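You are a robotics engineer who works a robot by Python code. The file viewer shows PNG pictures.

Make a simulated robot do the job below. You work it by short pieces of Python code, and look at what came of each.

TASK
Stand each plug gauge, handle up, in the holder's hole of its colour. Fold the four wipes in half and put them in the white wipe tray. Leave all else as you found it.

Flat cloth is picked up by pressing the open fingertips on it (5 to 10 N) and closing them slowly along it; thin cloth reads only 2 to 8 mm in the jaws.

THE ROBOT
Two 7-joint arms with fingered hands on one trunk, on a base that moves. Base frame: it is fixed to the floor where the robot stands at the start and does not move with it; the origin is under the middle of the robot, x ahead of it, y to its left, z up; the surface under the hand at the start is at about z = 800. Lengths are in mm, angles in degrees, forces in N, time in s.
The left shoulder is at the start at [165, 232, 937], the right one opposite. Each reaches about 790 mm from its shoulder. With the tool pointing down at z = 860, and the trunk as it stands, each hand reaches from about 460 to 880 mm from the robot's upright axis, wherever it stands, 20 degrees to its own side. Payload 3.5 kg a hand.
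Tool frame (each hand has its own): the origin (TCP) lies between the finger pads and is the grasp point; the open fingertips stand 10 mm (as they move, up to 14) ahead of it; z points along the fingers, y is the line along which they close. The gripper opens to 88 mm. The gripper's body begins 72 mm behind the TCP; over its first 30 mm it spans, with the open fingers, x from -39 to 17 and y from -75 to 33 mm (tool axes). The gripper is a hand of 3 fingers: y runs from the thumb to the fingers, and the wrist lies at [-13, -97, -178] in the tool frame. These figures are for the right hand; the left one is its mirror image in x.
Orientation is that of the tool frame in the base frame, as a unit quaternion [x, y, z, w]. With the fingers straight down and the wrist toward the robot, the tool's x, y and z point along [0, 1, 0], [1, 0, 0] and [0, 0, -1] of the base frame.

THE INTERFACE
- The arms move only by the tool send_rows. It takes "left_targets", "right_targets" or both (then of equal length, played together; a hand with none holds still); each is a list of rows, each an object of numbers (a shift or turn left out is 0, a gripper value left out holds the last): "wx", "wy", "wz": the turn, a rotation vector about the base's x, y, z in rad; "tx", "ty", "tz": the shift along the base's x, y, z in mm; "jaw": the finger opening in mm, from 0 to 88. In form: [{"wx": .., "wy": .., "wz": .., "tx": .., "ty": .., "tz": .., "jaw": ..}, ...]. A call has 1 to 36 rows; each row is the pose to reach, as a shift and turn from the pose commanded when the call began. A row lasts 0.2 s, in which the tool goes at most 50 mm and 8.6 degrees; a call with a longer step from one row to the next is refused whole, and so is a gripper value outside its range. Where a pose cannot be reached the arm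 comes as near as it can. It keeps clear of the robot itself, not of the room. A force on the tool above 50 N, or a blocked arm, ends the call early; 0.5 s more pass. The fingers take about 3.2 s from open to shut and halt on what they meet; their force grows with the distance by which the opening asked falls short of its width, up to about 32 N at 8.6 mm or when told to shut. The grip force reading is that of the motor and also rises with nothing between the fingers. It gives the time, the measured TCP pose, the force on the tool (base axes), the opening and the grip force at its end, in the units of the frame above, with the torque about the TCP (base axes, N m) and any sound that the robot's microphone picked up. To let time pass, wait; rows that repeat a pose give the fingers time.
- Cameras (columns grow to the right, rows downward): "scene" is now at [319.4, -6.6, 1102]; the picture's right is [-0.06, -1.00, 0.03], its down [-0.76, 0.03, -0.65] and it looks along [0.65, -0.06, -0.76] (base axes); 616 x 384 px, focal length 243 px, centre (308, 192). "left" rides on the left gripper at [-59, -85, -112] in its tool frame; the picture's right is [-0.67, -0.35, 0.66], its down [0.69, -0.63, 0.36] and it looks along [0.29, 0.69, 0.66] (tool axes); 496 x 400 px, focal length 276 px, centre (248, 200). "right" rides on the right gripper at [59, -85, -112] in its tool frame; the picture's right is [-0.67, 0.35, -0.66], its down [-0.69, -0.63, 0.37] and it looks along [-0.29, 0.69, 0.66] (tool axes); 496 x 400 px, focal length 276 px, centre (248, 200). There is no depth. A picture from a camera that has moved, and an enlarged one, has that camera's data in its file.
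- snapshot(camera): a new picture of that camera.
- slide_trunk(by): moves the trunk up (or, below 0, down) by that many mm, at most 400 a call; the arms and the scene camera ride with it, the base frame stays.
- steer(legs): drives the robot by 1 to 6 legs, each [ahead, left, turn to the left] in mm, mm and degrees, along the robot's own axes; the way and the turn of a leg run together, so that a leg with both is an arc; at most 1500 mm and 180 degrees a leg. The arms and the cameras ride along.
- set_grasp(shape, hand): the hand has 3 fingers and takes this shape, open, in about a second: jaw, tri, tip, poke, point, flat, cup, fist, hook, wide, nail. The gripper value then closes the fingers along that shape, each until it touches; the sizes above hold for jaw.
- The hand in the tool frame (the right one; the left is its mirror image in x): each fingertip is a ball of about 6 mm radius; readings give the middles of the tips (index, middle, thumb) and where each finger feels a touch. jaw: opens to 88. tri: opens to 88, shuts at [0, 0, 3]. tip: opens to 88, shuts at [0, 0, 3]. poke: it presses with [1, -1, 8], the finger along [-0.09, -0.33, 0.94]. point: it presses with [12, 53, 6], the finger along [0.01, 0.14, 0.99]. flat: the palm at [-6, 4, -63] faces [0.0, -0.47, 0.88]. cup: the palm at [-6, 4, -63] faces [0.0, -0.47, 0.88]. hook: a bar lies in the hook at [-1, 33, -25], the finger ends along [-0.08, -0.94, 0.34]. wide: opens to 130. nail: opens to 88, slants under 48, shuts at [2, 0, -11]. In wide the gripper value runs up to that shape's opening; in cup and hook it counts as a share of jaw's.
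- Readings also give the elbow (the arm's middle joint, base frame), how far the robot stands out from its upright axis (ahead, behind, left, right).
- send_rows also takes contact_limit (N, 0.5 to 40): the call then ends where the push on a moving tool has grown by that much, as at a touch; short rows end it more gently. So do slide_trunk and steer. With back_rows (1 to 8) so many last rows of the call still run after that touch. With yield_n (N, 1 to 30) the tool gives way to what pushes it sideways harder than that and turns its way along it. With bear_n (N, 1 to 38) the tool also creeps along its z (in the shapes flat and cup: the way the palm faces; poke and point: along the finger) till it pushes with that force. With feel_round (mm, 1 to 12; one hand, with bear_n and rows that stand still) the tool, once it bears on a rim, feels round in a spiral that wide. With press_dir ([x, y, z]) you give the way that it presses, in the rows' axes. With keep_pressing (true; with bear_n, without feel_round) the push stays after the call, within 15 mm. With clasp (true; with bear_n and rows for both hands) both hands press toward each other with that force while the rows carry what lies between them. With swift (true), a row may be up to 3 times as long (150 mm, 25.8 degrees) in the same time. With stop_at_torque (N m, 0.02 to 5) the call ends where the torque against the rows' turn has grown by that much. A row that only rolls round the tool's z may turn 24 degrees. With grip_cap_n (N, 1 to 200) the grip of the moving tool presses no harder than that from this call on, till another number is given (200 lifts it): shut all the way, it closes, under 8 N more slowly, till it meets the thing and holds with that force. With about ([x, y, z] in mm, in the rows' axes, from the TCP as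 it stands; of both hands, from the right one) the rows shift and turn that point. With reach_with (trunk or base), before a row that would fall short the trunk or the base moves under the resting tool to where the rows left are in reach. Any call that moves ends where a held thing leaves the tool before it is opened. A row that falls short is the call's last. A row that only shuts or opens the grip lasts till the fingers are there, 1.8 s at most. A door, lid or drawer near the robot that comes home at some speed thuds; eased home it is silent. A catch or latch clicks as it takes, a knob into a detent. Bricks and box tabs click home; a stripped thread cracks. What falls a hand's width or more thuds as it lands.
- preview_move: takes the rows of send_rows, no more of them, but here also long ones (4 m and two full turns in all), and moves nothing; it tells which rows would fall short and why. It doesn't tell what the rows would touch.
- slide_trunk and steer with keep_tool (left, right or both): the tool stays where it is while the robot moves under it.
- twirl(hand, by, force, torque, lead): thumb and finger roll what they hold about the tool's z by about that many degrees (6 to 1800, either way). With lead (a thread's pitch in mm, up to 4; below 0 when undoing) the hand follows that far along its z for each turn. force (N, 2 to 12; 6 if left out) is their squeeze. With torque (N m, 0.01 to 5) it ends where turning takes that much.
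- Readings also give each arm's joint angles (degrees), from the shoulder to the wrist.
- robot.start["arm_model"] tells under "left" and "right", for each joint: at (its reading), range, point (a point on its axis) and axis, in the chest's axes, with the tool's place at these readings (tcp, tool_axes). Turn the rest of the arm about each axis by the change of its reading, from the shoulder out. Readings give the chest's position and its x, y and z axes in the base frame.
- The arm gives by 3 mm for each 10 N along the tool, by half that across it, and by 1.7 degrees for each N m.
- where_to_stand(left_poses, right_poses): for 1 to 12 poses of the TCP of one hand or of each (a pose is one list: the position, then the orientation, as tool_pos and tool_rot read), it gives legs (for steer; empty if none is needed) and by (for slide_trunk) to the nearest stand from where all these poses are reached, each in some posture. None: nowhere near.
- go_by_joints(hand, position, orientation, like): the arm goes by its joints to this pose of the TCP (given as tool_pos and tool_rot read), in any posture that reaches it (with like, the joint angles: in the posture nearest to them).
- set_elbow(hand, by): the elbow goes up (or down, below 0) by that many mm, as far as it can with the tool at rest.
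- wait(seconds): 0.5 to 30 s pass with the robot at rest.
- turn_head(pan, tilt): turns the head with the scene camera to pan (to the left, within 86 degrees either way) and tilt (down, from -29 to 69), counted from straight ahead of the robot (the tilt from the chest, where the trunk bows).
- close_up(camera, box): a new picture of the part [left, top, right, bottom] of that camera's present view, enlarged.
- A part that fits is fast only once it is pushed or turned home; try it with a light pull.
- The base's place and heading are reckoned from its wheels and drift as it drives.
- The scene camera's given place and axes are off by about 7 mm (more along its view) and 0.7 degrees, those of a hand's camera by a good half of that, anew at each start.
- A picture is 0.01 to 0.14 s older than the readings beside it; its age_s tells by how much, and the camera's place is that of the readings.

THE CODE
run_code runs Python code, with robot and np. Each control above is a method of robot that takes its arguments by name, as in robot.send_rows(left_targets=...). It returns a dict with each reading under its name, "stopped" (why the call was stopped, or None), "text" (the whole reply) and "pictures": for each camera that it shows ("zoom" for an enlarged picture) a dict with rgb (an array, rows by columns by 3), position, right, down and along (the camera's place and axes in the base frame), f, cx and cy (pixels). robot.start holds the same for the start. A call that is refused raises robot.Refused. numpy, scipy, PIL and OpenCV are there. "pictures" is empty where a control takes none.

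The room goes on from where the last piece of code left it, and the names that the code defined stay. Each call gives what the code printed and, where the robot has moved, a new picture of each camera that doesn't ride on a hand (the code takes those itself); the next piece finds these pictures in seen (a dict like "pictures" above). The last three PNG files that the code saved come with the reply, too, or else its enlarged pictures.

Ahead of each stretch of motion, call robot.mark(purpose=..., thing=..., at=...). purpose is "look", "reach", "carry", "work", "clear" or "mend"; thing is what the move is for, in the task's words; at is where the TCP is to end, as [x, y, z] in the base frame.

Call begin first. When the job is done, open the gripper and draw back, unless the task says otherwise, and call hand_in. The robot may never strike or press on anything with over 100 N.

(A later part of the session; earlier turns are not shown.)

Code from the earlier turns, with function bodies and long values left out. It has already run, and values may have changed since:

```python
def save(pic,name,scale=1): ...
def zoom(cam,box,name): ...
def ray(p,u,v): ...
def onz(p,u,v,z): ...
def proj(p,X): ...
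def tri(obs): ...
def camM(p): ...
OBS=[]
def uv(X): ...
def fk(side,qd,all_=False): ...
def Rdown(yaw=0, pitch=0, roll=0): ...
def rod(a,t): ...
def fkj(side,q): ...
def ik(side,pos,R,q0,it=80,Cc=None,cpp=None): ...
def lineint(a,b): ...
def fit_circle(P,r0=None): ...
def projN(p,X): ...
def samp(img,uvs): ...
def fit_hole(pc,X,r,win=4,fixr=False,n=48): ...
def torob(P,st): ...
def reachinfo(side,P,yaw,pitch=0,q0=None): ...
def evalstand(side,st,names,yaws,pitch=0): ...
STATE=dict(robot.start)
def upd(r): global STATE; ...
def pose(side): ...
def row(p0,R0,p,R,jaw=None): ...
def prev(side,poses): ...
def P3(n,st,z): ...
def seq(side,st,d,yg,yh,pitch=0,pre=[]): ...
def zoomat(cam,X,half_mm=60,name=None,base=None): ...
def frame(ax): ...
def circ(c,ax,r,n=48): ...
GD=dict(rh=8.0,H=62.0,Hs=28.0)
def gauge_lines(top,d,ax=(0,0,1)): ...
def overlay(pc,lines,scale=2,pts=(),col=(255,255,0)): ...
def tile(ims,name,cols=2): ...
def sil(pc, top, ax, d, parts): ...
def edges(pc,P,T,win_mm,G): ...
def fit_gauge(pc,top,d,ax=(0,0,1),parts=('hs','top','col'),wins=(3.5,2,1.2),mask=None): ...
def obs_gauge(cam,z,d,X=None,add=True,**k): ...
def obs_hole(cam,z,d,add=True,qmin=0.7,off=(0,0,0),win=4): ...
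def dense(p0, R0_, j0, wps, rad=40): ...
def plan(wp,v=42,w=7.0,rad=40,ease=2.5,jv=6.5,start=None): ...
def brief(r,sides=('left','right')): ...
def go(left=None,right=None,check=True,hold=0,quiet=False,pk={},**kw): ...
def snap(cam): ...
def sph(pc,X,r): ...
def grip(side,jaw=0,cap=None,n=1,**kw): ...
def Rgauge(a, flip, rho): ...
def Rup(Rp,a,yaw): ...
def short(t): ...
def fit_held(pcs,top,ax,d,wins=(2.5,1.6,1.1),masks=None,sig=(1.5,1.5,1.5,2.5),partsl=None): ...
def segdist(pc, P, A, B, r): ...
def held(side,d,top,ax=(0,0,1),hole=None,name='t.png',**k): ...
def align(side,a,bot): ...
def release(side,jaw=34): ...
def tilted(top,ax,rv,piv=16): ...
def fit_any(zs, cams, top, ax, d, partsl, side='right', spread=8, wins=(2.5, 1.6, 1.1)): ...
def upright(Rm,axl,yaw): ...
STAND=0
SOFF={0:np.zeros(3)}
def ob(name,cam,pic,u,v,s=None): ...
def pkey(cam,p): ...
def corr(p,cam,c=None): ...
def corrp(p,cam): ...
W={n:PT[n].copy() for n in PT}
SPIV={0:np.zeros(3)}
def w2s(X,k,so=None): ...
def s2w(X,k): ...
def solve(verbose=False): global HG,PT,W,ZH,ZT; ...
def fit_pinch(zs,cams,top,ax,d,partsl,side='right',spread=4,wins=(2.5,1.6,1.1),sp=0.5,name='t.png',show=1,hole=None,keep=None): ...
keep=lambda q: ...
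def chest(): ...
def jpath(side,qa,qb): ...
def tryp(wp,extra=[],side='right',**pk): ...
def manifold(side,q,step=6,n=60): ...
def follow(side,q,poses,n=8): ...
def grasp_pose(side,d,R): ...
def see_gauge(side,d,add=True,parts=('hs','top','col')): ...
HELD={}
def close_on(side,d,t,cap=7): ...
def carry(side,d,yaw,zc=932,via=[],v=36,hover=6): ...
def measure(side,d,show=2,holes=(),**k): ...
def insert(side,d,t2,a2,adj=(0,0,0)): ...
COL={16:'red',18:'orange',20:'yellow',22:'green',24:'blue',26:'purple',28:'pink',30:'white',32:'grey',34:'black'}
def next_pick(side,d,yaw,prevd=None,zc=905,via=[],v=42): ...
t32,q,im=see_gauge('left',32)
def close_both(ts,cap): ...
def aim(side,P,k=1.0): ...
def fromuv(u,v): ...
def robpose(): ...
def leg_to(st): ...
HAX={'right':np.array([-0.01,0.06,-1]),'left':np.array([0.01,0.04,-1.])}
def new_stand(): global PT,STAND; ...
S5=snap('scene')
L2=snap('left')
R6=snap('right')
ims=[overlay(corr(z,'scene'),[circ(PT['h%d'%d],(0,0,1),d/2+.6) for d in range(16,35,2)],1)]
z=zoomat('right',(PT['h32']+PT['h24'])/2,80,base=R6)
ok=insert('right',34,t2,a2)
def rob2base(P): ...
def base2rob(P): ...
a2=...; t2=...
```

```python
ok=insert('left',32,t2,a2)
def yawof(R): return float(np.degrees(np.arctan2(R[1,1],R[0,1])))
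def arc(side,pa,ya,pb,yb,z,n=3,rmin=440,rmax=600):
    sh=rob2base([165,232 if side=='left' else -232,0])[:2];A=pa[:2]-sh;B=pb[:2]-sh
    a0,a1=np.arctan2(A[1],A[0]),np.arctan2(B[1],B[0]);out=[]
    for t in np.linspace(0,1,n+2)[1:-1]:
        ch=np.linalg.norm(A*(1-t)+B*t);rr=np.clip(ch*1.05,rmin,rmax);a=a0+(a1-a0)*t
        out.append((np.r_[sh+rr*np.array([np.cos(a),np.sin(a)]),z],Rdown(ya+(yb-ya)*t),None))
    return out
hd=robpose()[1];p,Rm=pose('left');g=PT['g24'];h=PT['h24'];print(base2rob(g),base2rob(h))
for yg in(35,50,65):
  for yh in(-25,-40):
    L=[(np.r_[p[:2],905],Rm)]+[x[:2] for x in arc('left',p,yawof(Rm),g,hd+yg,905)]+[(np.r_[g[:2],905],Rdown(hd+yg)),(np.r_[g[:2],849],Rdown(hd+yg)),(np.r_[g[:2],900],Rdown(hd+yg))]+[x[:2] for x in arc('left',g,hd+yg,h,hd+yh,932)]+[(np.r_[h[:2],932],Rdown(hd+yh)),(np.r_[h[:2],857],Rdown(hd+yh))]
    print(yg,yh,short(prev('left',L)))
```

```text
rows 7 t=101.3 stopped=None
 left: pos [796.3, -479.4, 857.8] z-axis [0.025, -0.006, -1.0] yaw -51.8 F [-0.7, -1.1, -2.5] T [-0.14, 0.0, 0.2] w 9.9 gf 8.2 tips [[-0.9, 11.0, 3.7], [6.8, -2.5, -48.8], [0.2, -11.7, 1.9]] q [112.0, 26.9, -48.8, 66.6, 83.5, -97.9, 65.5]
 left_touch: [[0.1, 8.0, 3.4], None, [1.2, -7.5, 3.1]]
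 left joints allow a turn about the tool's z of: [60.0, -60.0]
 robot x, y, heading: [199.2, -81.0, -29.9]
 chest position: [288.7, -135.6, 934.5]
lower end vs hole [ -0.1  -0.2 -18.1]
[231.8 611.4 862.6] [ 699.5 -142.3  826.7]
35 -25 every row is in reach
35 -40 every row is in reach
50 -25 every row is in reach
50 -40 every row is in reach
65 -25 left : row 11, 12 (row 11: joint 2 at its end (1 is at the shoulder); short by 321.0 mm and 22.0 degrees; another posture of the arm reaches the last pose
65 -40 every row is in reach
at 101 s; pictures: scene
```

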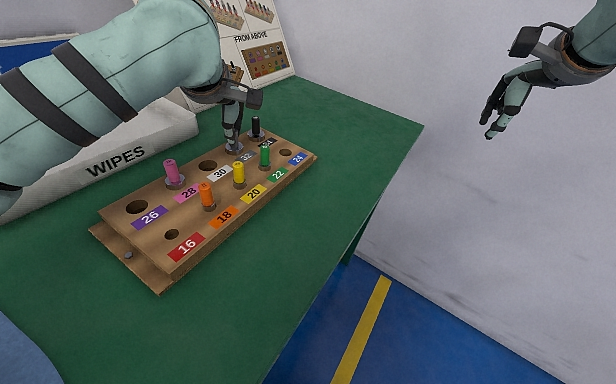

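```python
def leave_and_hover(side,prevd,d,yaw,zc=905,zh=886,pitch=0,jaw=38):
    p,Rm=pose(side);g=PT['g%d'%d];Rg=Rdown(yaw,pitch)
    robot.mark(purpose='clear',thing='%s plug gauge %d'%(COL[prevd],prevd),at=[float(p[0]),float(p[1]),zc]);release(side,34);p,Rm=pose(side)
    robot.mark(purpose='reach',thing='%s plug gauge %d'%(COL[d],d),at=[float(g[0]),float(g[1]),850])
    wp=[(np.r_[p[:2],zc],None,None)]+arc(side,p,yawof(Rm),g,yaw,zc)+[(np.r_[g[:2],zc-5],Rg,jaw),(np.r_[g[:2],zh],None,None)]
    return go(**{side:wp},pk=dict(rad=60,v=46,w=7.5),hold=1)
r=leave_and_hover('left',32,24,hd+40)
print(STATE['left_elbow'])
L3=snap('left');save(L3,'l3.png',2)
im=obs_gauge('left',zoomat('left',PT['g24']-[0,0,25],45,base=L3),24,wins=(5,3,1.5));im.save('t.png')
```

```text
NOT MOVED: left hand would fall short: row 19, 20, 21, 22, 23, 24 (row 19: joint 2 at its end (1 is at the shoulder); short by 34.0 mm and 3.0 degrees; another posture of the arm reaches the last pose; with reach_with the robot looks for a place from which the rows are in reach)
left fingertips at the last pose, as now bent (base frame): [[728.0, 337.0, 882.0], [702.0, 340.0, 926.0], [682.0, 329.0, 883.0]]
Traceback (most recent call last):
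  File "code66", line 8, in <module>
    r=leave_and_hover('left',32,24,hd+40)
  File "code66", line 7, in leave_and_hover
    return go(**{side:wp},pk=dict(rad=60,v=46,w=7.5),hold=1)
  File "code19", line 48, in go
    if 'fall short' in t: print('NOT MOVED:',t); raise RuntimeError('short')
                                                 ^^^^^^^^^^^^^^^^^^^^^^^^^^^
RuntimeError: short
at 103 s; pictures: scene
```

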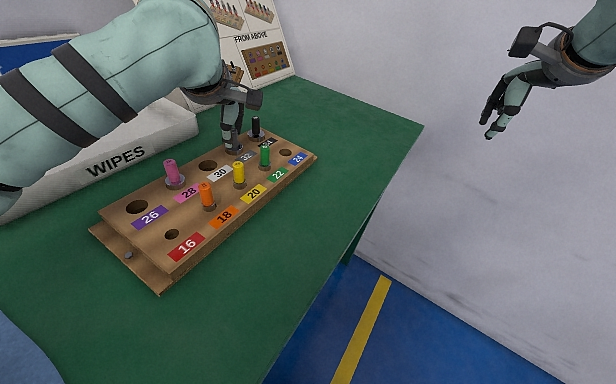

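```python
p,Rm=pose('left');g=PT['g24'];h=PT['h24']
def cyc(side,d,yg,yh,zc=905,rmin=440,pitch=0):
    p,Rm=pose(side);g=PT['g%d'%d];h=PT['h%d'%d];Rg=Rdown(yg,pitch)
    wp=[(np.r_[p[:2],zc],None,None)]+arc(side,p,yawof(Rm),g,yg,zc,rmin=rmin)+[(np.r_[g[:2],zc-5],Rg,None),(np.r_[g[:2],886],None,None)]
    ex=[(np.r_[g[:2],849],Rg),(np.r_[g[:2],890],Rg)]+[x[:2] for x in arc(side,g,yg,h,yh,925,n=5,rmin=rmin)]+[(np.r_[h[:2],932],Rdown(yh)),(np.r_[h[:2],857],Rdown(yh))]
    return tryp(wp,ex,side=side,rad=60,v=46,w=7.5)
for yg in(0,20,55,70,85):
    for rm in(440,520): print(yg,rm,cyc('left',24,hd+yg,hd-30,rmin=rm)[:150])
Cc,cpp=chest();q0=np.array(STATE['left_joint angles'])
for yg in(20,45,70):
    q1,e=follow('left',q0,[(np.r_[p[:2],905],Rm)]+[x[:2] for x in arc('left',p,yawof(Rm),g,hd+yg,905)]+[(np.r_[g[:2],860],Rdown(hd+yg))]);print(yg,q1,e)
    for qq,el,m in manifold('left',q1)[::5]: print('   ',qq.round(),base2rob(el).round(),round(m))
```

```text
0 440 23 every row is in reach
0 520 26 every row is in reach
20 440 23 every row is in reach
20 520 26 every row is in reach
55 440 23 every row is in reach
55 520 26 every row is in reach
70 440 23 every row is in reach
70 520 26 every row is in reach
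85 440 23 left : row 30, 31, 32 (row 30: joint 2 at its end (1 is at the shoulder); short by 105.0 mm and 11.0 degrees; another posture of the arm reaches th
85 520 26 left : row 34 (row 34: the arm would meet the robot's body; short by 3.0 mm and 0.0 degrees; another posture of the arm reaches the last pose
20 [106.7 146.  -90.7 125.5 140.1 -69.4  -3.5] 262.7877818965347
    [ 65. 150. -71. 125. 165. -48. -35.] [  77.  437. 1131.] -3
    [ 82. 147. -79. 125. 151. -56. -19.] [  52.  462. 1090.] 0
    [102. 146. -89. 125. 142. -67.  -6.] [  35.  482. 1040.] 1
    [ 128.  147. -101.  125.  135.  -84.    8.] [ 30. 498. 970.] 0
    [ 148.  151. -109.  125.  133. -100.   18.] [ 41. 502. 909.] -4
45 [118.1 146.  -86.4 137.1 117.1 -80.2  40.5] 276.4769037675634
    [ 85. 151. -69. 137. 121. -55.  28.] [  36.  451. 1094.] -4
    [105. 147. -79. 137. 118. -71.  36.] [  30.  481. 1037.] 0
    [131. 146. -94. 137. 117. -90.  45.] [ 38. 502. 968.] 1
    [ 151.  148. -105.  137.  119. -107.   51.] [ 56. 508. 911.] -1
70 [121.1 146.  -85.  139.  107.  -98.3  83.9] 222.15909940502385
    [ 92. 150. -69. 139. 105. -74.  78.] [  28.  458. 1077.] -3
    [113. 147. -80. 139. 106. -92.  82.] [  29.  487. 1019.] 0
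    [ 138.  146.  -95.  139.  109. -112.   88.] [ 44. 506. 951.] 1
    [ 158.  148. -106.  139.  113. -129.   94.] [ 68. 510. 897.] -1
at 103 s; pictures: scene
```

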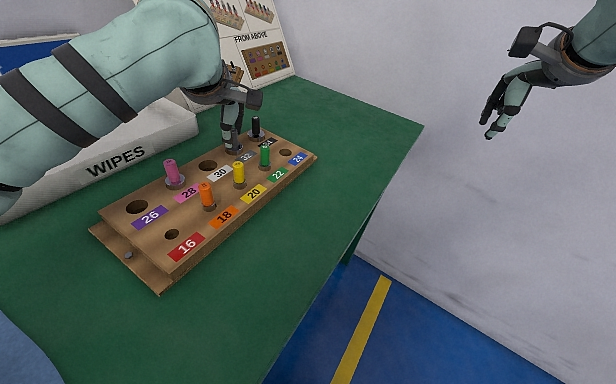

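```python
TURN=18.0
p,Rm=pose('left');c0,hd=robpose();g=PT['g24']
def rotabout(P,c,deg):
    a=np.radians(deg);d=np.array(P[:2])-c;return np.r_[c+[d[0]*np.cos(a)-d[1]*np.sin(a),d[0]*np.sin(a)+d[1]*np.cos(a)],P[2]]
gq=rotabout(g,c0,-TURN);yq=hd+30;print(base2rob(gq))
wp=[(np.r_[p[:2],905],None,None)]+arc('left',p,yawof(Rm),gq,yq,905,n=2)+[(np.r_[gq[:2],892],Rdown(yq),38)]
print(tryp(wp,[(np.r_[gq[:2],849],Rdown(yq))],side='left',rad=40,v=46,w=7.5))
robot.mark(purpose='reach',thing='blue plug gauge 24',at=[float(g[0]),float(g[1]),850])
r=go(left=wp,pk=dict(rad=40,v=46,w=7.5))
r=upd(robot.steer(legs=[[0,0,TURN]]));brief(r,['left']);new_stand()
L3=snap('left');save(L3,'l3.png',2)
im=obs_gauge('left',zoomat('left',PT['g24']-[0,0,25],45,base=L3),24,wins=(6,3,1.5),add=False);im.save('t.png')
```

```text
[409.3 509.9 862.6]
18 every row is in reach
rows 18 t=107.8 stopped=None
 left: pos [808.6, 156.5, 891.8] z-axis [-0.003, 0.0, -1.0] yaw -0.3 F [0.0, 0.2, -0.7] T [-0.25, 0.11, 0.08] w 34.0 gf 0.0 tips [[0.6, 24.4, 3.9], [7.2, -2.8, -39.4], [-0.6, -25.0, 3.5]] q [102.5, 147.3, -70.2, 126.1, 115.4, -73.8, 61.5]
 left joints allow a turn about the tool's z of: [80.0, -90.0]
 robot x, y, heading: [199.2, -81.0, -29.9]
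 chest position: [288.0, -133.4, 934.6]
t=109.3 stopped=None
 left: pos [705.6, 333.2, 892.5] z-axis [0.0, 0.0, -1.0] yaw 17.7 F [-0.4, 0.1, -0.8] T [-0.17, 0.02, 0.02] w 34.0 gf 0.1 tips [[0.6, 24.4, 3.9], [7.2, -2.8, -39.4], [-0.6, -25.0, 3.5]] q [102.5, 147.3, -70.1, 126.0, 115.5, -73.8, 61.4]
 robot x, y, heading: [199.5, -82.7, -12.0]
 chest position: [299.6, -103.3, 934.6]
g 24 left [706.8 332.  862.6] dev [ 1.5 -1.   0. ] q 0.87
at 109 s; pictures: scene, l3.png, t.png
```

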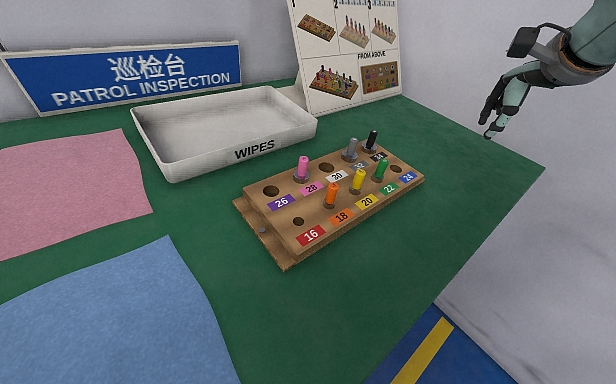

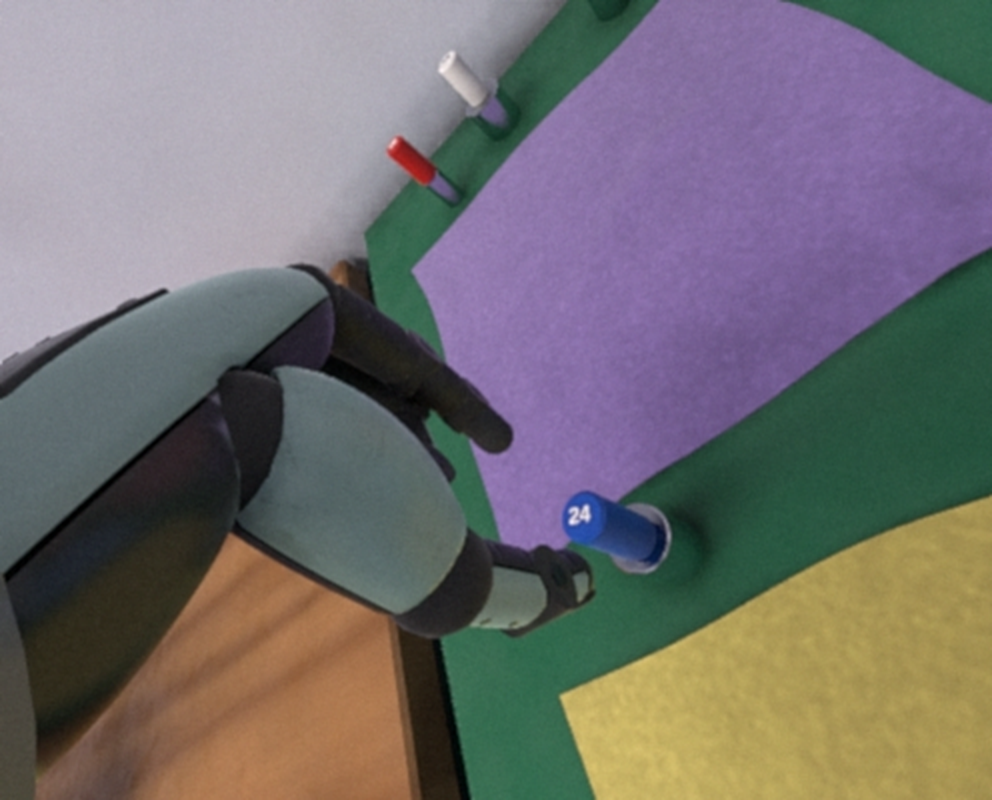

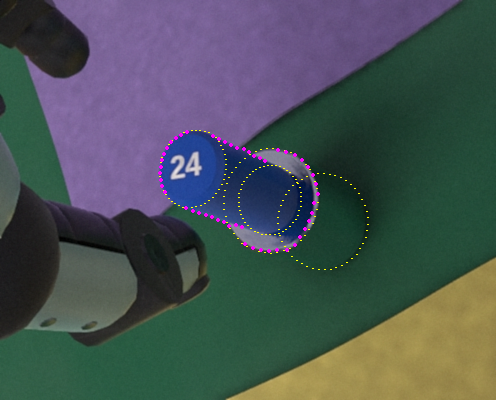

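```python
S6=snap('scene');z=zoomat('scene',(PT['h20']+PT['h30'])/2,110,base=S6)
for d in(16,26,30,24): obs_hole('scene',z,d,win=6,qmin=0.8)
ims=[obs_gauge('left',zoomat('left',PT['g%d'%d]-[0,0,28],50,base=L3),d,wins=(6,3,1.5)) for d in(24,16,30)]
ob('c_pur_fl','left',L3,412/2,270/2,.7);ob('c_yel_fl','left',L3,559/2,695/2,.7)
solve();print([PT['g%d'%d] for d in(24,16,30,26)])
Rg=Rdown(yawof(pose('left')[1]));tgt=grasp_pose('left',24,Rg)
r=go(left=[(tgt,Rg,32)],pk=dict(v=20),hold=1)
t,q,im=see_gauge('left',24);tile(ims+[im],'t.png',4)
if q>0.6: ok=close_on('left',24,t);print(ok)
```

```text
h 16 scene [ 690.  -310.   826.7] dev [-0.3 -0.8  0. ] q 1.0
h 26 scene [ 763.8 -296.9  826.7] dev [-0.3 -0.8  0. ] q 1.0
h 30 scene [ 785.5 -419.   826.7] dev [-0.6 -0.9  0. ] q 1.0
h 24 scene [ 733.4 -554.4  826.7] dev [-0.9 -0.9  0. ] q 1.0
g 24 left [706.7 331.9 862.6] dev [ 1.5 -1.1  0. ] q 0.9
g 16 left [1004.9  409.   862.7] dev [ 1.5 -0.4  0. ] q 0.83
g 30 left [1037.1  354.1  862.7] dev [ 2.1 -0.6  0. ] q 0.85
cal {'scene': [2.49, -3.19, -2.82, -0.02, 0.17, 0.38], 'left': [-0.23, 2.15, 5.25, -0.33, -0.01, -0.04], 'right': [-2.96, 2.32, -7.31, 0.05, -0.39, 0.3]} zt,hg,zh [800.7  62.  826.7] rms 0.35 stand [3.93, -1.21, 0.05] last pose err [-0.11, 0.03, 0.08, 0.0, 0.02, -0.03]
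[array([706.7, 332.2, 862.7]), array([1005.3,  408.7,  862.7]), array([1037.3,  353.7,  862.7]), array([1055.7,  253.2,  862.7])]
rows 6 t=111.3 stopped=None
 left: pos [706.6, 333.5, 849.8] z-axis [-0.003, -0.0, -1.0] yaw 17.6 F [-1.9, -0.9, -0.5] T [-0.02, -0.33, 0.19] w 29.4 gf 0.0 tips [[-0.1, 22.3, 4.4], [7.2, -2.8, -39.4], [0.3, -22.4, 3.0]] q [103.2, 147.3, -78.5, 129.6, 105.8, -66.4, 62.9]
 left joints allow a turn about the tool's z of: [10.0, -100.0]
 robot x, y, heading: [199.5, -82.7, -12.0]
 chest position: [299.7, -103.0, 934.5]
seen g 24 [706.5 332.1 862.7] dev [-0.3 -0.1  0. ] q 0.86 in tool [ -1.3  -0.6 -12.9]
closed: shift [ 0.2 -0.9 -0. ] top in tool [ -0.4  -1.1 -13.4] touch [[-1.5, 6.6, 4.3], None, [-0.2, -10.3, 1.6]] tips [[-0.7, 9.9, 3.6], [6.6, -3.4, -44.3], [-0.6, -13.1, 2.5]] w 9.6 gf 7.0
True
at 113 s; pictures: scene, t.png
```

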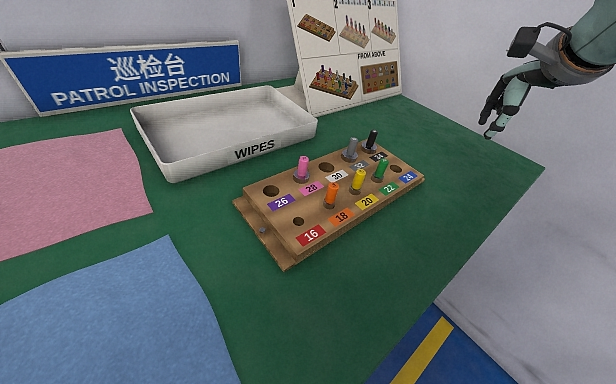

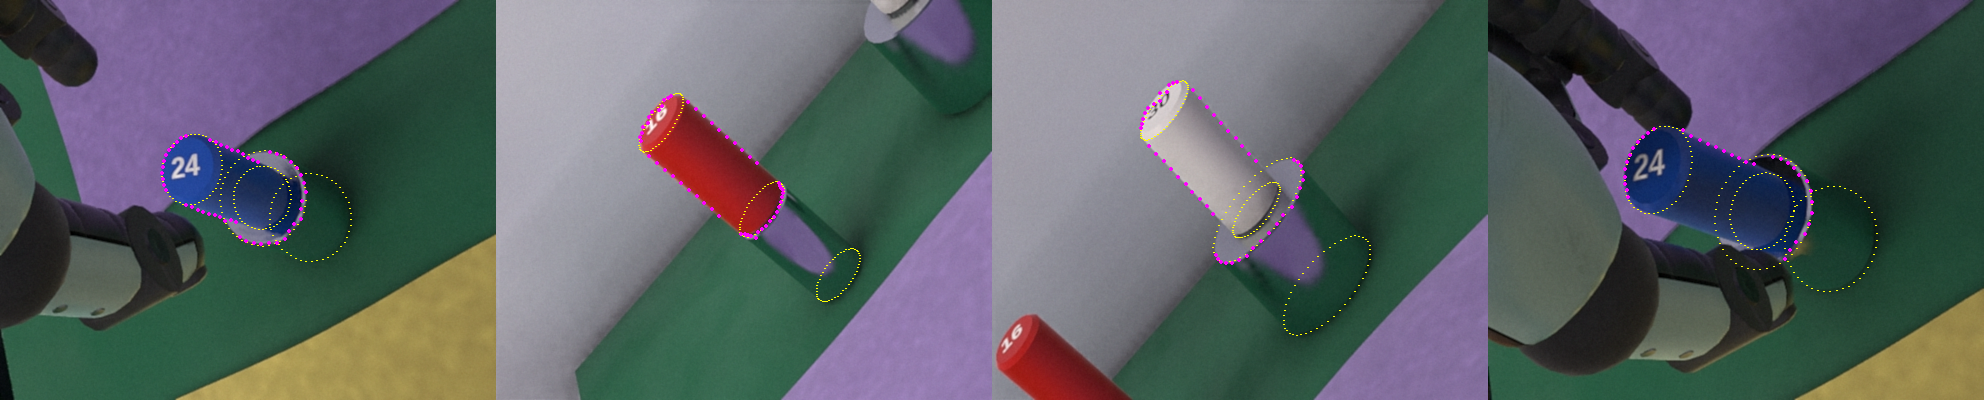

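```python
p,Rm=pose('left');c0,hd=robpose();h=PT['h24'];HAX['left']=np.array([0.01,0.04,-1.]);HELD['left']=np.array([0,-0.5,-13.])
hq=rotabout(h,c0,TURN);yq=hd-30;print(base2rob(hq))
wp=[(np.r_[p[:2],895],None,None)]+arc('left',p,yawof(Rm),hq,yq,932,n=2)+[(np.r_[hq[:2],934],Rdown(yq),None)]
tx=tryp(wp,[(np.r_[hq[:2],857],Rdown(yq))],side='left',rad=40,v=38,w=7);print(tx);assert 'every' in tx
robot.mark(purpose='carry',thing='blue plug gauge 24 to the blue hole',at=[float(h[0]),float(h[1]),857])
r=go(left=wp,pk=dict(rad=40,v=38,w=7))
assert r['stopped'] is None
r=upd(robot.steer(legs=[[0,0,-TURN]]));brief(r,['left']);new_stand()
S7=snap('scene');z=zoomat('scene',(PT['h20']+PT['h30'])/2,130,base=S7)
for d in(16,26,30,24): obs_hole('scene',z,d,win=6,qmin=0.8)
z=zoomat('left',PT['h24'],80);obs_hole('left',z,24,qmin=0.8)
solve();save(z,'t.png')
```

```text
[ 698.4 -141.1  826.7]
24 every row is in reach
rows 24 t=118.8 stopped=None
 left: pos [852.5, -366.1, 934.5] z-axis [-0.001, 0.002, -1.0] yaw -42.0 F [0.0, 0.5, -1.3] T [-0.23, 0.06, 0.08] w 8.2 gf 7.0 tips [[-0.7, 9.9, 3.6], [7.6, -1.8, -49.1], [-0.6, -13.9, 3.1]] q [132.2, 11.8, -55.3, 35.6, 96.2, -91.2, 49.7]
 left_touch: [[-0.9, 6.4, 3.6], None, [-0.6, -9.6, 3.7]]
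 left joints allow a turn about the tool's z of: [10.0, 0.0]
 robot x, y, heading: [199.5, -82.7, -12.0]
 chest position: [301.1, -105.1, 934.2]
t=120.6 stopped=None
 left: pos [730.3, -557.3, 934.5] z-axis [-0.001, 0.002, -1.0] yaw -60.2 F [-0.7, 0.0, -0.9] T [-0.15, 0.06, 0.05] w 8.2 gf 6.8 tips [[-0.7, 9.9, 3.6], [7.6, -1.8, -49.1], [0.3, -14.2, 2.7]] q [132.2, 11.7, -55.3, 35.4, 96.2, -91.2, 49.6]
 left_touch: [[-1.2, 5.6, 4.1], None, [0.1, -9.1, 2.9]]
 robot x, y, heading: [197.7, -80.5, -30.4]
 chest position: [288.1, -136.7, 934.2]
h 16 scene [ 689.9 -310.   826.7] dev [-0.2  0.   0. ] q 1.0
h 26 scene [ 763.7 -296.9  826.7] dev [-0.3  0.1  0. ] q 0.98
h 30 scene [ 785.4 -419.   826.7] dev [-0.2  0.1  0. ] q 1.0
h 24 scene [ 733.3 -554.2  826.7] dev [-0.3  0.1  0. ] q 1.0
h 24 left [ 734.3 -554.   826.7] dev [0.8 0.3 0. ] q 1.0
cal {'scene': [2.47, -3.21, -2.73, -0.02, 0.17, 0.37], 'left': [-0.11, 2.07, 5.25, -0.33, 0.0, -0.06], 'right': [-2.95, 2.33, -7.27, 0.04, -0.39, 0.3]} zt,hg,zh [800.7  62.  826.7] rms 0.34 stand [3.66, -1.6, 0.1] last pose err [-0.21, -0.08, -0.08, -0.01, 0.02, -0.01]
at 121 s; pictures: scene, t.png
```

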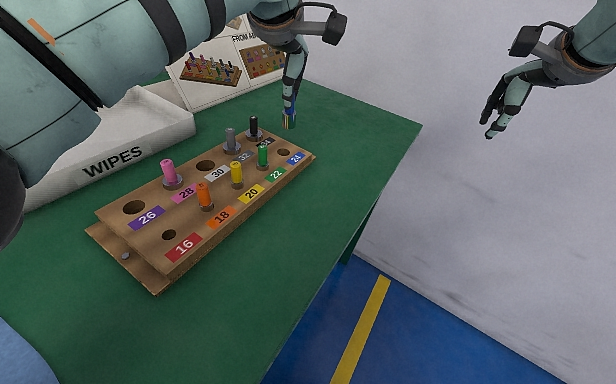

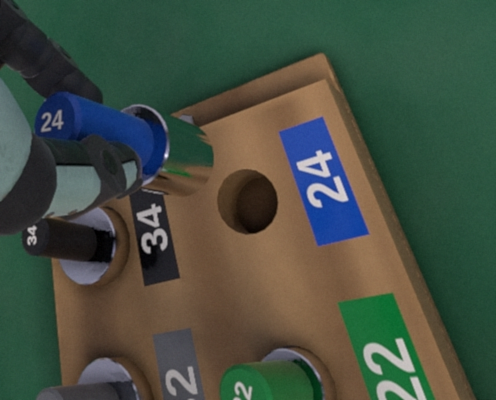

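```python
t2,a2=measure('left',24,show=0);p,Rm=pose('left');HELD['left']=Rm.T@(t2-p);HAX['left']=Rm.T@a2
def hover_down(side,d,yaw=None):
    p,Rm=pose(side);h=PT['h%d'%d];yaw=yawof(Rm) if yaw is None else yaw;Rh=upright(Rdown(yaw),HAX[side],yaw);tgt=np.r_[h[:2],ZH+6+GD['H']]-Rh@HELD[side]
    return go(**{side:[(tgt,Rh,None)]},pk=dict(v=25),hold=1)
r=hover_down('left',24)
t2,a2=measure('left',24,show=1)
```

```text
q 0.73 x [ 0.3  0.4 -1.   4.1 -0.1] tilt [1.7 2.3] in tool [  1.   -1.7 -12. ] [0.047, -0.022, -0.999] bottom-hole [-5.2 -3.6 58.9]
rows 6 t=122.1 stopped=None
 left: pos [734.3, -555.3, 881.3] z-axis [0.031, 0.037, -0.999] yaw -60.1 F [-1.2, -0.2, -1.0] T [-0.19, -0.1, 0.14] w 8.2 gf 6.7 tips [[-0.7, 9.9, 3.6], [7.6, -1.8, -49.1], [0.3, -14.2, 2.7]] q [126.2, 13.0, -58.1, 43.1, 91.6, -89.4, 52.9]
 left_touch: [[-1.2, 6.0, 4.5], None, [-0.3, -9.8, 3.4]]
 left joints allow a turn about the tool's z of: [30.0, -20.0]
 robot x, y, heading: [197.8, -80.4, -30.4]
 chest position: [288.4, -136.5, 934.2]
q 0.71 x [-0.4  0.7  0.4  0.6  0.4] tilt [-0.5  0.8] in tool [  1.   -2.7 -12.4] [0.046, -0.034, -0.998] bottom-hole [0.2 0.4 6.1]
at 122 s; pictures: scene, t.png
```

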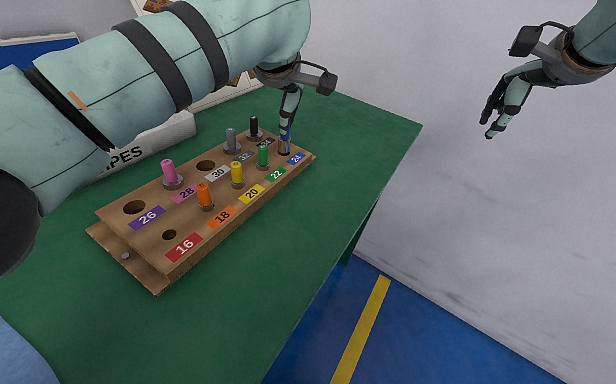

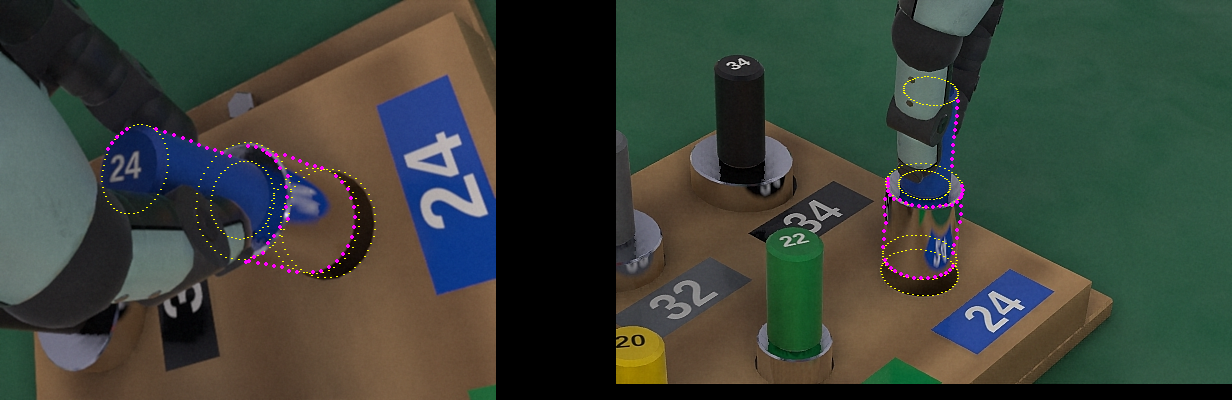

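```python
ok=insert('left',24,t2,a2)
hd=robpose()[1]
for d,ygs,yh in((26,(35,45),-10),(30,(42,52),-20),(16,(48,58),-10)):
    print(d,base2rob(PT['g%d'%d]))
    for yg in ygs: print('  ',yg,cyc('left',d,hd+yg,hd+yh,rmin=520)[:170])
```

```text
rows 7 t=123.9 stopped=None
 left: pos [734.2, -555.3, 857.5] z-axis [0.023, 0.052, -0.998] yaw -60.2 F [-2.2, 0.9, 0.8] T [-0.37, -0.26, 0.14] w 10.2 gf 7.0 tips [[-0.5, 9.2, 3.5], [7.6, -1.8, -49.1], [-1.4, -12.7, 1.6]] q [123.9, 12.6, -58.7, 43.8, 90.3, -88.2, 53.1]
 left_touch: [[0.1, 7.6, 3.8], None, [-1.3, -9.5, 1.7]]
 left joints allow a turn about the tool's z of: [30.0, -20.0]
 robot x, y, heading: [197.8, -80.4, -30.4]
 chest position: [288.1, -136.1, 934.4]
lower end vs hole [ -0.3   1.1 -17.7]
26 [571.9 720.5 862.7]
   35 23 every row is in reach
   45 23 every row is in reach
30 [505.2 797.8 862.7]
   42 25 every row is in reach
   52 25 every row is in reach
16 [449.8 829.1 862.6]
   48 26 every row is in reach
   58 26 every row is in reach
at 124 s; pictures: scene
```

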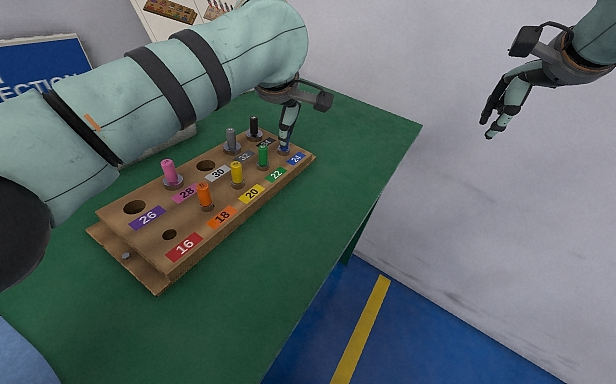

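```python
def leave_and_hover(side,prevd,d,yaw,zc=905,zh=884,pitch=0,jaw=36):
    p,Rm=pose(side);g=PT['g%d'%d];Rg=Rdown(yaw,pitch)
    robot.mark(purpose='clear',thing='%s plug gauge %d'%(COL[prevd],prevd),at=[float(p[0]),float(p[1]),zc]);release(side,34);p,Rm=pose(side)
    robot.mark(purpose='reach',thing='%s plug gauge %d'%(COL[d],d),at=[float(g[0]),float(g[1]),850])
    wp=[(np.r_[p[:2],zc],None,None)]+arc(side,p,yawof(Rm),g,yaw,zc,rmin=520)+[(np.r_[g[:2],zc-8],Rg,jaw),(np.r_[g[:2],zh],None,None)]
    return go(**{side:wp},pk=dict(rad=60,v=46,w=7.5),hold=1)
r=leave_and_hover('left',24,30,hd+48)
L4=snap('left');save(L4,'l4.png',2)
ims=[obs_gauge('left',zoomat('left',PT['g%d'%d]-[0,0,25],45,base=L4),d,wins=(6,3,1.5)) for d in(30,26)];tile(ims,'t.png')
solve();print([PT['g%d'%d] for d in(16,30,26)])
```

```text
rows 26 t=132.2 stopped=None
 left: pos [1036.9, 354.1, 883.9] z-axis [-0.004, 0.005, -1.0] yaw 17.4 F [-1.5, -0.7, 0.7] T [-0.21, 0.04, 0.1] w 36.3 gf 0.0 tips [[0.0, 24.5, 2.9], [7.1, -2.9, -40.0], [0.2, -23.1, 2.0]] q [85.6, 100.5, -47.8, 29.1, 109.7, -80.5, 23.9]
 left joints allow a turn about the tool's z of: [10.0, -40.0]
 robot x, y, heading: [197.8, -80.4, -30.4]
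 chest position: [288.8, -133.8, 934.2]
g 30 left [1039.   354.7  862.7] dev [2.7 0.8 0. ] q 0.94
g 26 left [1056.7  254.5  862.7] dev [1.8 1.  0. ] q 0.94
cal {'scene': [2.48, -3.1, -2.87, -0.01, 0.16, 0.38], 'left': [-0.17, 2.07, 4.92, -0.34, -0.05, -0.06], 'right': [-2.99, 2.3, -7.27, 0.06, -0.39, 0.3]} zt,hg,zh [800.7  61.9 826.6] rms 0.35 stand [3.98, -1.11, 0.07] last pose err [-0.1, -0.12, 0.01, -0.01, 0.01, -0.0]
[array([1006.5,  410. ,  862.6]), array([1038.9,  354.8,  862.5]), array([1056.6,  254.3,  862.6])]
at 132 s; pictures: scene, l4.png, t.png
```

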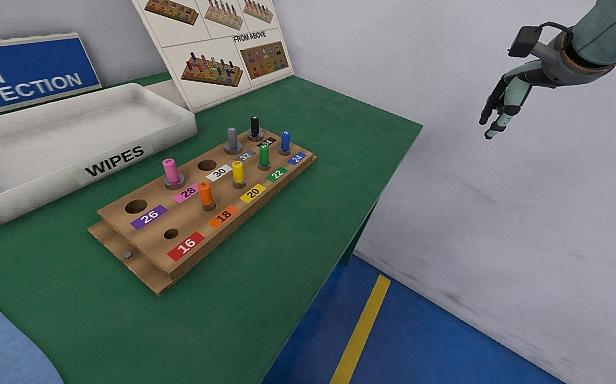

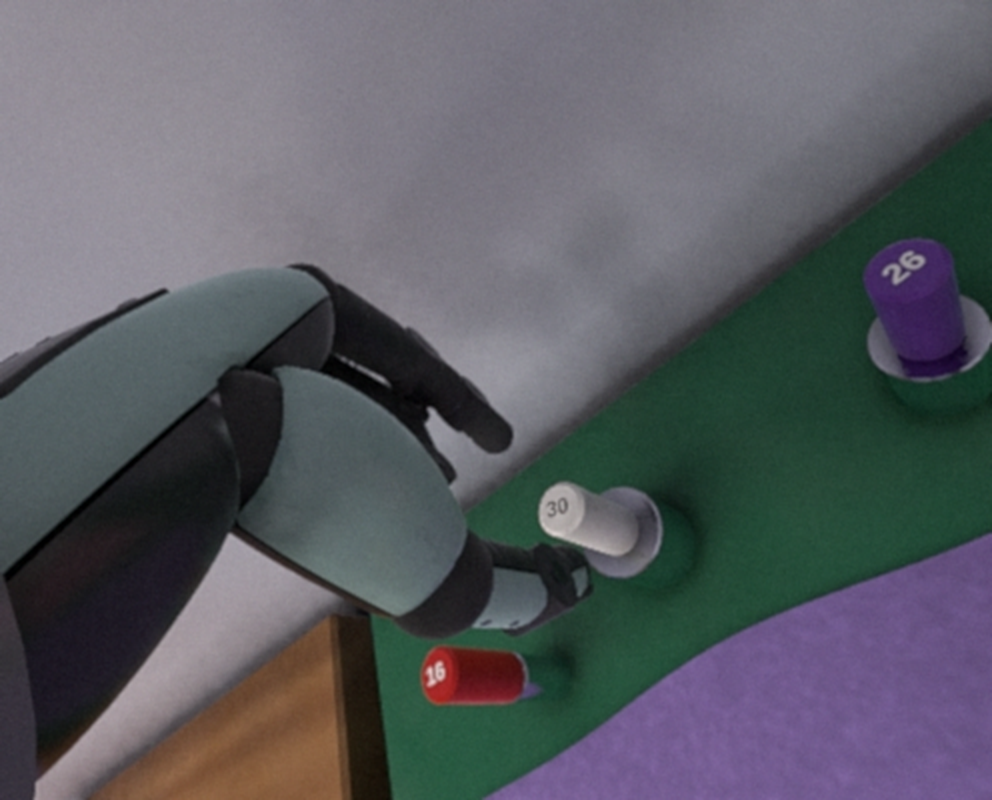

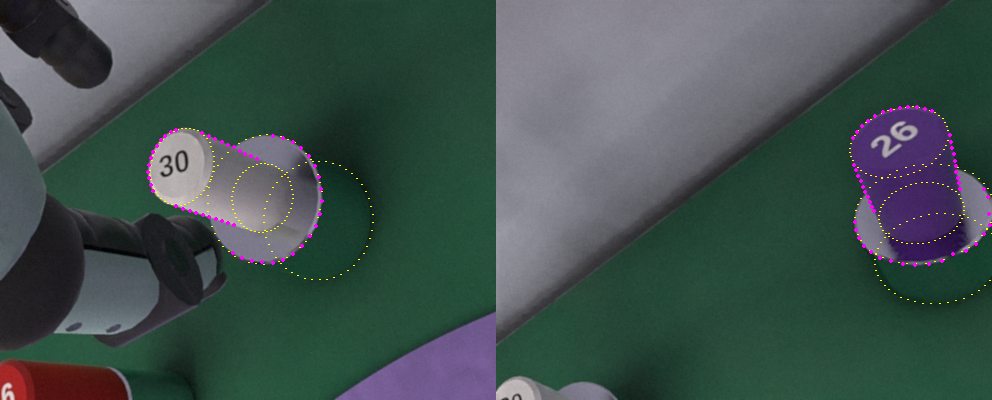

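```python
obs_gauge('left',zoomat('left',PT['g16']-[0,0,25],45,base=L4),16,wins=(4,2,1.2));solve()
def pick_far(d):
    Rg=Rdown(yawof(pose('left')[1]));tgt=grasp_pose('left',d,Rg)
    r=go(left=[(tgt,Rg,32)],pk=dict(v=20),hold=1)
    t,q,im=see_gauge('left',d);im.save('g.png')
    return q>0.6 and close_on('left',d,t)
def carry_far(d,yaw):
    p,Rm=pose('left');h=PT['h%d'%d];HAX['left']=np.array([0.02,0.0,-1.]);HELD['left']=np.array([0.3,-1,HELD['left'][2]+0.6])
    sh=rob2base([165,232,0])[:2];n=(p[:2]-sh)/np.linalg.norm(p[:2]-sh)
    Rh=upright(Rdown(yaw),HAX['left'],yaw);tgt=np.r_[h[:2],ZH+6+GD['H']]-Rh@HELD['left'];pin=np.r_[p[:2]-n*55,925]
    robot.mark(purpose='carry',thing='%s plug gauge %d to the %s hole'%(COL[d],d,COL[d]),at=[float(tgt[0]),float(tgt[1]),857])
    wp=[(p+[0,0,22],None,None),(pin,None,None)]+arc('left',pin,yawof(Rm),h,yaw,934,n=2,rmin=520)+[(np.r_[tgt[:2],934],Rh,None),(tgt,None,None)]
    return go(left=wp,pk=dict(rad=28,v=40,w=7),hold=1)
if pick_far(30):
    r=carry_far(30,hd-12)
    t2,a2=measure('left',30,show=1)
```

```text
g 16 left [1005.9  410.8  862.6] dev [-0.5  0.9  0. ] q 0.98
cal {'scene': [2.48, -3.03, -2.85, 0.0, 0.16, 0.38], 'left': [-0.1, 2.3, 5.1, -0.29, -0.04, -0.09], 'right': [-2.98, 2.33, -7.34, 0.06, -0.38, 0.3]} zt,hg,zh [800.8  61.9 826.7] rms 0.35 stand [3.82, -1.31, 0.09] last pose err [-0.07, -0.11, -0.18, -0.03, 0.0, 0.0]
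rows 5 t=133.3 stopped=None
 left: pos [1039.2, 354.9, 849.1] z-axis [0.0, -0.003, -1.0] yaw 17.4 F [-0.7, -1.5, 0.3] T [0.09, 0.05, 0.2] w 33.0 gf 0.0 tips [[0.0, 21.6, 2.4], [7.4, -3.3, -38.4], [0.2, -23.3, 1.4]] q [73.5, 102.4, -48.8, 34.0, 117.1, -72.1, 23.8]
 left joints allow a turn about the tool's z of: [10.0, -50.0]
 robot x, y, heading: [197.8, -80.4, -30.4]
 chest position: [288.9, -133.7, 934.1]
seen g 30 [1039.1  354.8  862.5] dev [0.3 0.2 0. ] q 0.78 in tool [ -0.1  -0.1 -13.4]
closed: shift [0. 0. 0.] top in tool [  0.   -0.2 -13.1] touch [[-0.4, 5.8, 2.7], None, [0.1, -9.0, 1.5]] tips [[-0.9, 10.4, 2.9], [6.9, -3.9, -43.3], [-0.1, -14.1, 2.7]] w 11.6 gf 6.6
rows 27 t=141.3 stopped=None
 left: pos [786.7, -418.7, 880.8] z-axis [0.009, 0.015, -1.0] yaw -42.1 F [-2.2, 0.2, -1.6] T [-0.27, -0.16, 0.25] w 10.9 gf 7.5 tips [[-1.2, 9.7, 4.0], [6.7, -1.5, -49.3], [-0.8, -14.1, 1.9]] q [112.3, 37.2, -50.4, 83.2, 93.7, -112.8, 87.7]
 left_touch: [[0.3, 5.8, 4.4], None, [0.8, -9.2, 2.5]]
 left joints allow a turn about the tool's z of: [90.0, -80.0]
 robot x, y, heading: [197.8, -80.4, -30.4]
 chest position: [289.2, -136.1, 933.2]
q 0.84 x [-0.5  0.6  0.2 -1.4 -2.2] tilt [ 2.5 -1.4] in tool [  0.5  -1.1 -12.7] [0.027, 0.045, -0.999] bottom-hole [-2.3  2.6  5.9]
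at 141 s; pictures: scene, g.png, t.png
```

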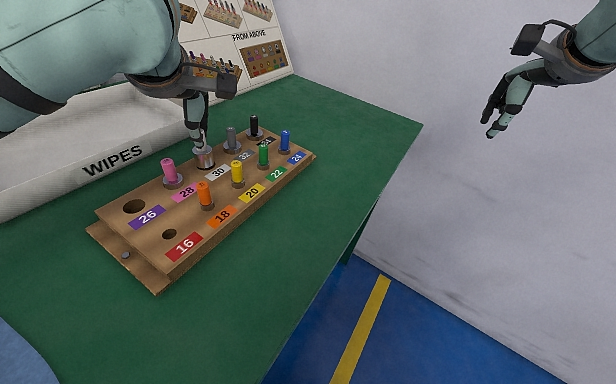

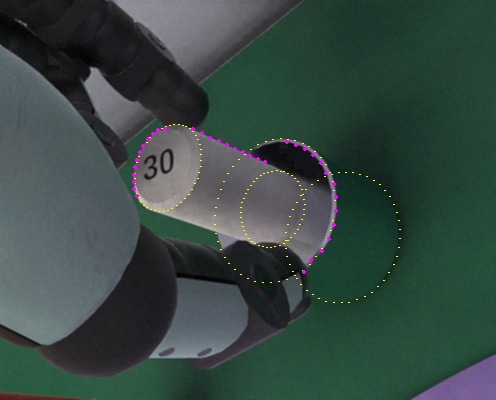

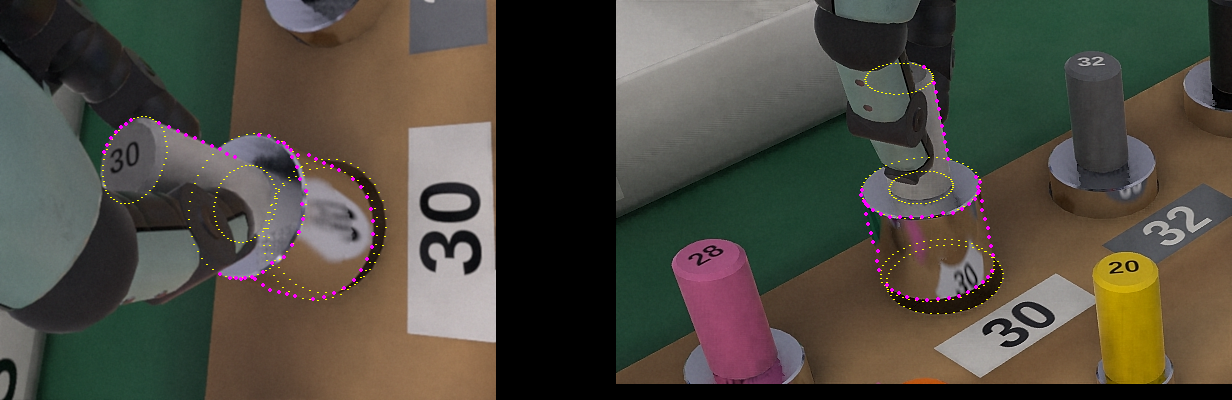

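```python
ok=insert('left',30,t2,a2);assert ok
def fetch(prevd,d,yaw,zc=905):
    side='left';p,Rm=pose(side);g=PT['g%d'%d];Rg=Rdown(yaw);tgt=grasp_pose(side,d,Rg)
    robot.mark(purpose='clear',thing='%s plug gauge %d'%(COL[prevd],prevd),at=[float(p[0]),float(p[1]),zc]);release(side,34);p,Rm=pose(side)
    robot.mark(purpose='reach',thing='%s plug gauge %d'%(COL[d],d),at=[float(x) for x in tgt])
    wp=[(np.r_[p[:2],zc],None,None)]+arc(side,p,yawof(Rm),g,yaw,zc,rmin=520)+[(np.r_[tgt[:2],zc-5],Rg,35),(tgt+[0,0,25],None,None),(tgt,None,32)]
    go(**{side:wp},pk=dict(rad=50,v=46,w=7.5,ease=3.5),hold=1)
    t,q,im=see_gauge(side,d);im.save('g.png')
    return q>0.6 and close_on(side,d,t)
if fetch(30,26,hd+40):
    r=carry_far(26,hd-2)
    t2,a2=measure('left',26,show=1)
```

```text
rows 7 t=143.1 stopped=None
 left: pos [787.3, -420.5, 857.4] z-axis [0.055, -0.011, -0.998] yaw -42.1 F [-1.2, -0.9, 0.8] T [-0.05, 0.06, 0.18] w 10.9 gf 7.0 tips [[-1.2, 9.7, 4.0], [6.7, -1.5, -49.3], [-0.8, -14.1, 1.9]] q [108.9, 37.6, -51.3, 87.2, 87.4, -109.6, 88.4]
 left_touch: [[0.1, 6.0, 4.1], None, [0.3, -8.5, 2.1]]
 left joints allow a turn about the tool's z of: [100.0, -80.0]
 robot x, y, heading: [197.8, -80.4, -30.4]
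 chest position: [289.0, -136.1, 933.3]
lower end vs hole [  0.3  -0.4 -17.7]
rows 23 t=149.9 stopped=None
 left: pos [1057.7, 254.8, 850.3] z-axis [-0.003, -0.0, -1.0] yaw 9.9 F [-1.9, 0.9, -1.0] T [-0.25, -0.08, 0.0] w 31.7 gf 0.1 tips [[-0.8, 21.8, 2.9], [7.4, -2.7, -39.0], [0.1, -21.6, 0.9]] q [63.6, 99.4, -27.7, 50.4, 105.1, -78.1, 36.9]
 left joints allow a turn about the tool's z of: [30.0, -70.0]
 robot x, y, heading: [197.8, -80.4, -30.4]
 chest position: [289.2, -134.1, 933.6]
seen g 26 [1057.1  254.6  862.6] dev [0.6 0.2 0. ] q 0.68 in tool [ -0.1  -0.7 -12.3]
closed: shift [0. 0. 0.] top in tool [ -0.3   0.2 -13.1] touch None tips [[-1.8, 3.6, 2.9], [6.8, -3.5, -39.8], [-0.4, -5.4, 2.7]] w 0.0 gf 3.1
at 152 s; pictures: scene, g.png
```

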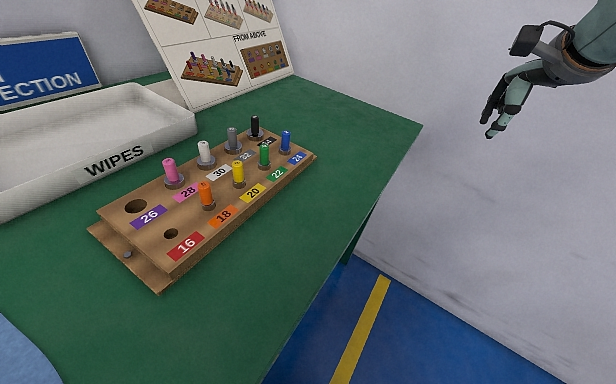

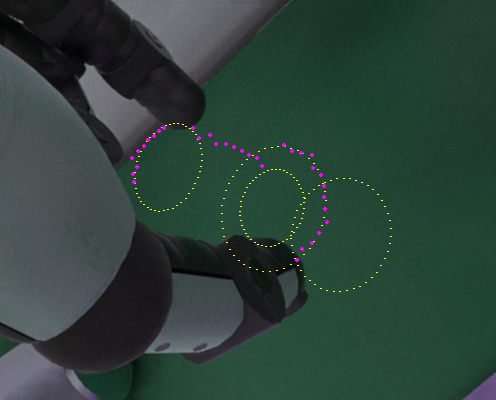

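```python
OBS[:]=[o for i,o in enumerate(OBS) if not(i==len(OBS)-1 and o[0]=='g26')]
L5=snap('left');save(L5,'l5.png',2)
print(STATE['left_contact_force'],[k for k in STATE if 'sound' in k or 'hear' in k])
```

```text
[-1.8, 1.1, -1.1] []
at 152 s; pictures: l5.png
```

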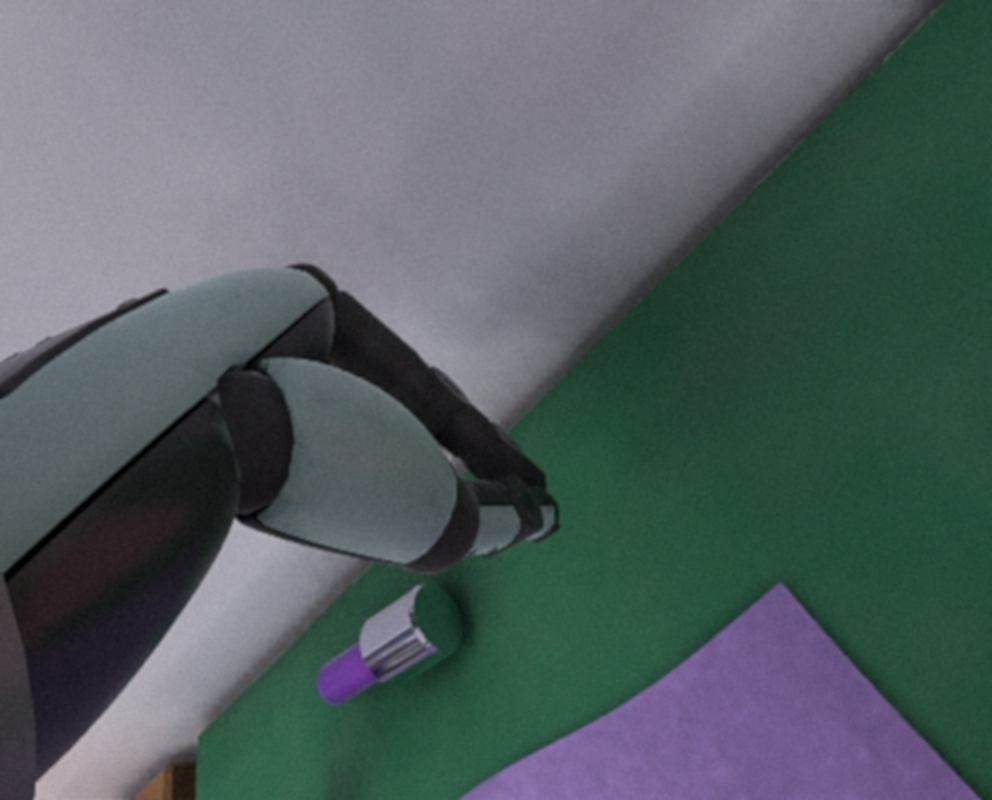

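```python
Lc=corr(L5,'left');print('red top/bottom px',projN(Lc,PT['g16'])*2,projN(Lc,PT['g16']-[0,0,61])*2)
a=onz(Lc,436/2,617/2,ZT+13.5);b=onz(Lc,330/2,688/2,ZT+13.5);print(a,b,np.linalg.norm(a-b))
ZL=zoomat('left',(a+b)/2,55,base=L5);save(ZL,'zl.png',2)
robot.mark(purpose='mend',thing='fallen purple plug gauge 26',at=[float(x) for x in pose('left')[0]])
r=upd(robot.turn_head(pan=55,tilt=8))
S8=snap('scene');save(S8,'s8.png',2)
```

```text
red top/bottom px [154.9 879.7] [327.4 844.3]
[1056.   324.3  814.3] [1053.1  387.3  814.3] 63.15786978849009
at 154 s; pictures: scene, zl.png, s8.png
```

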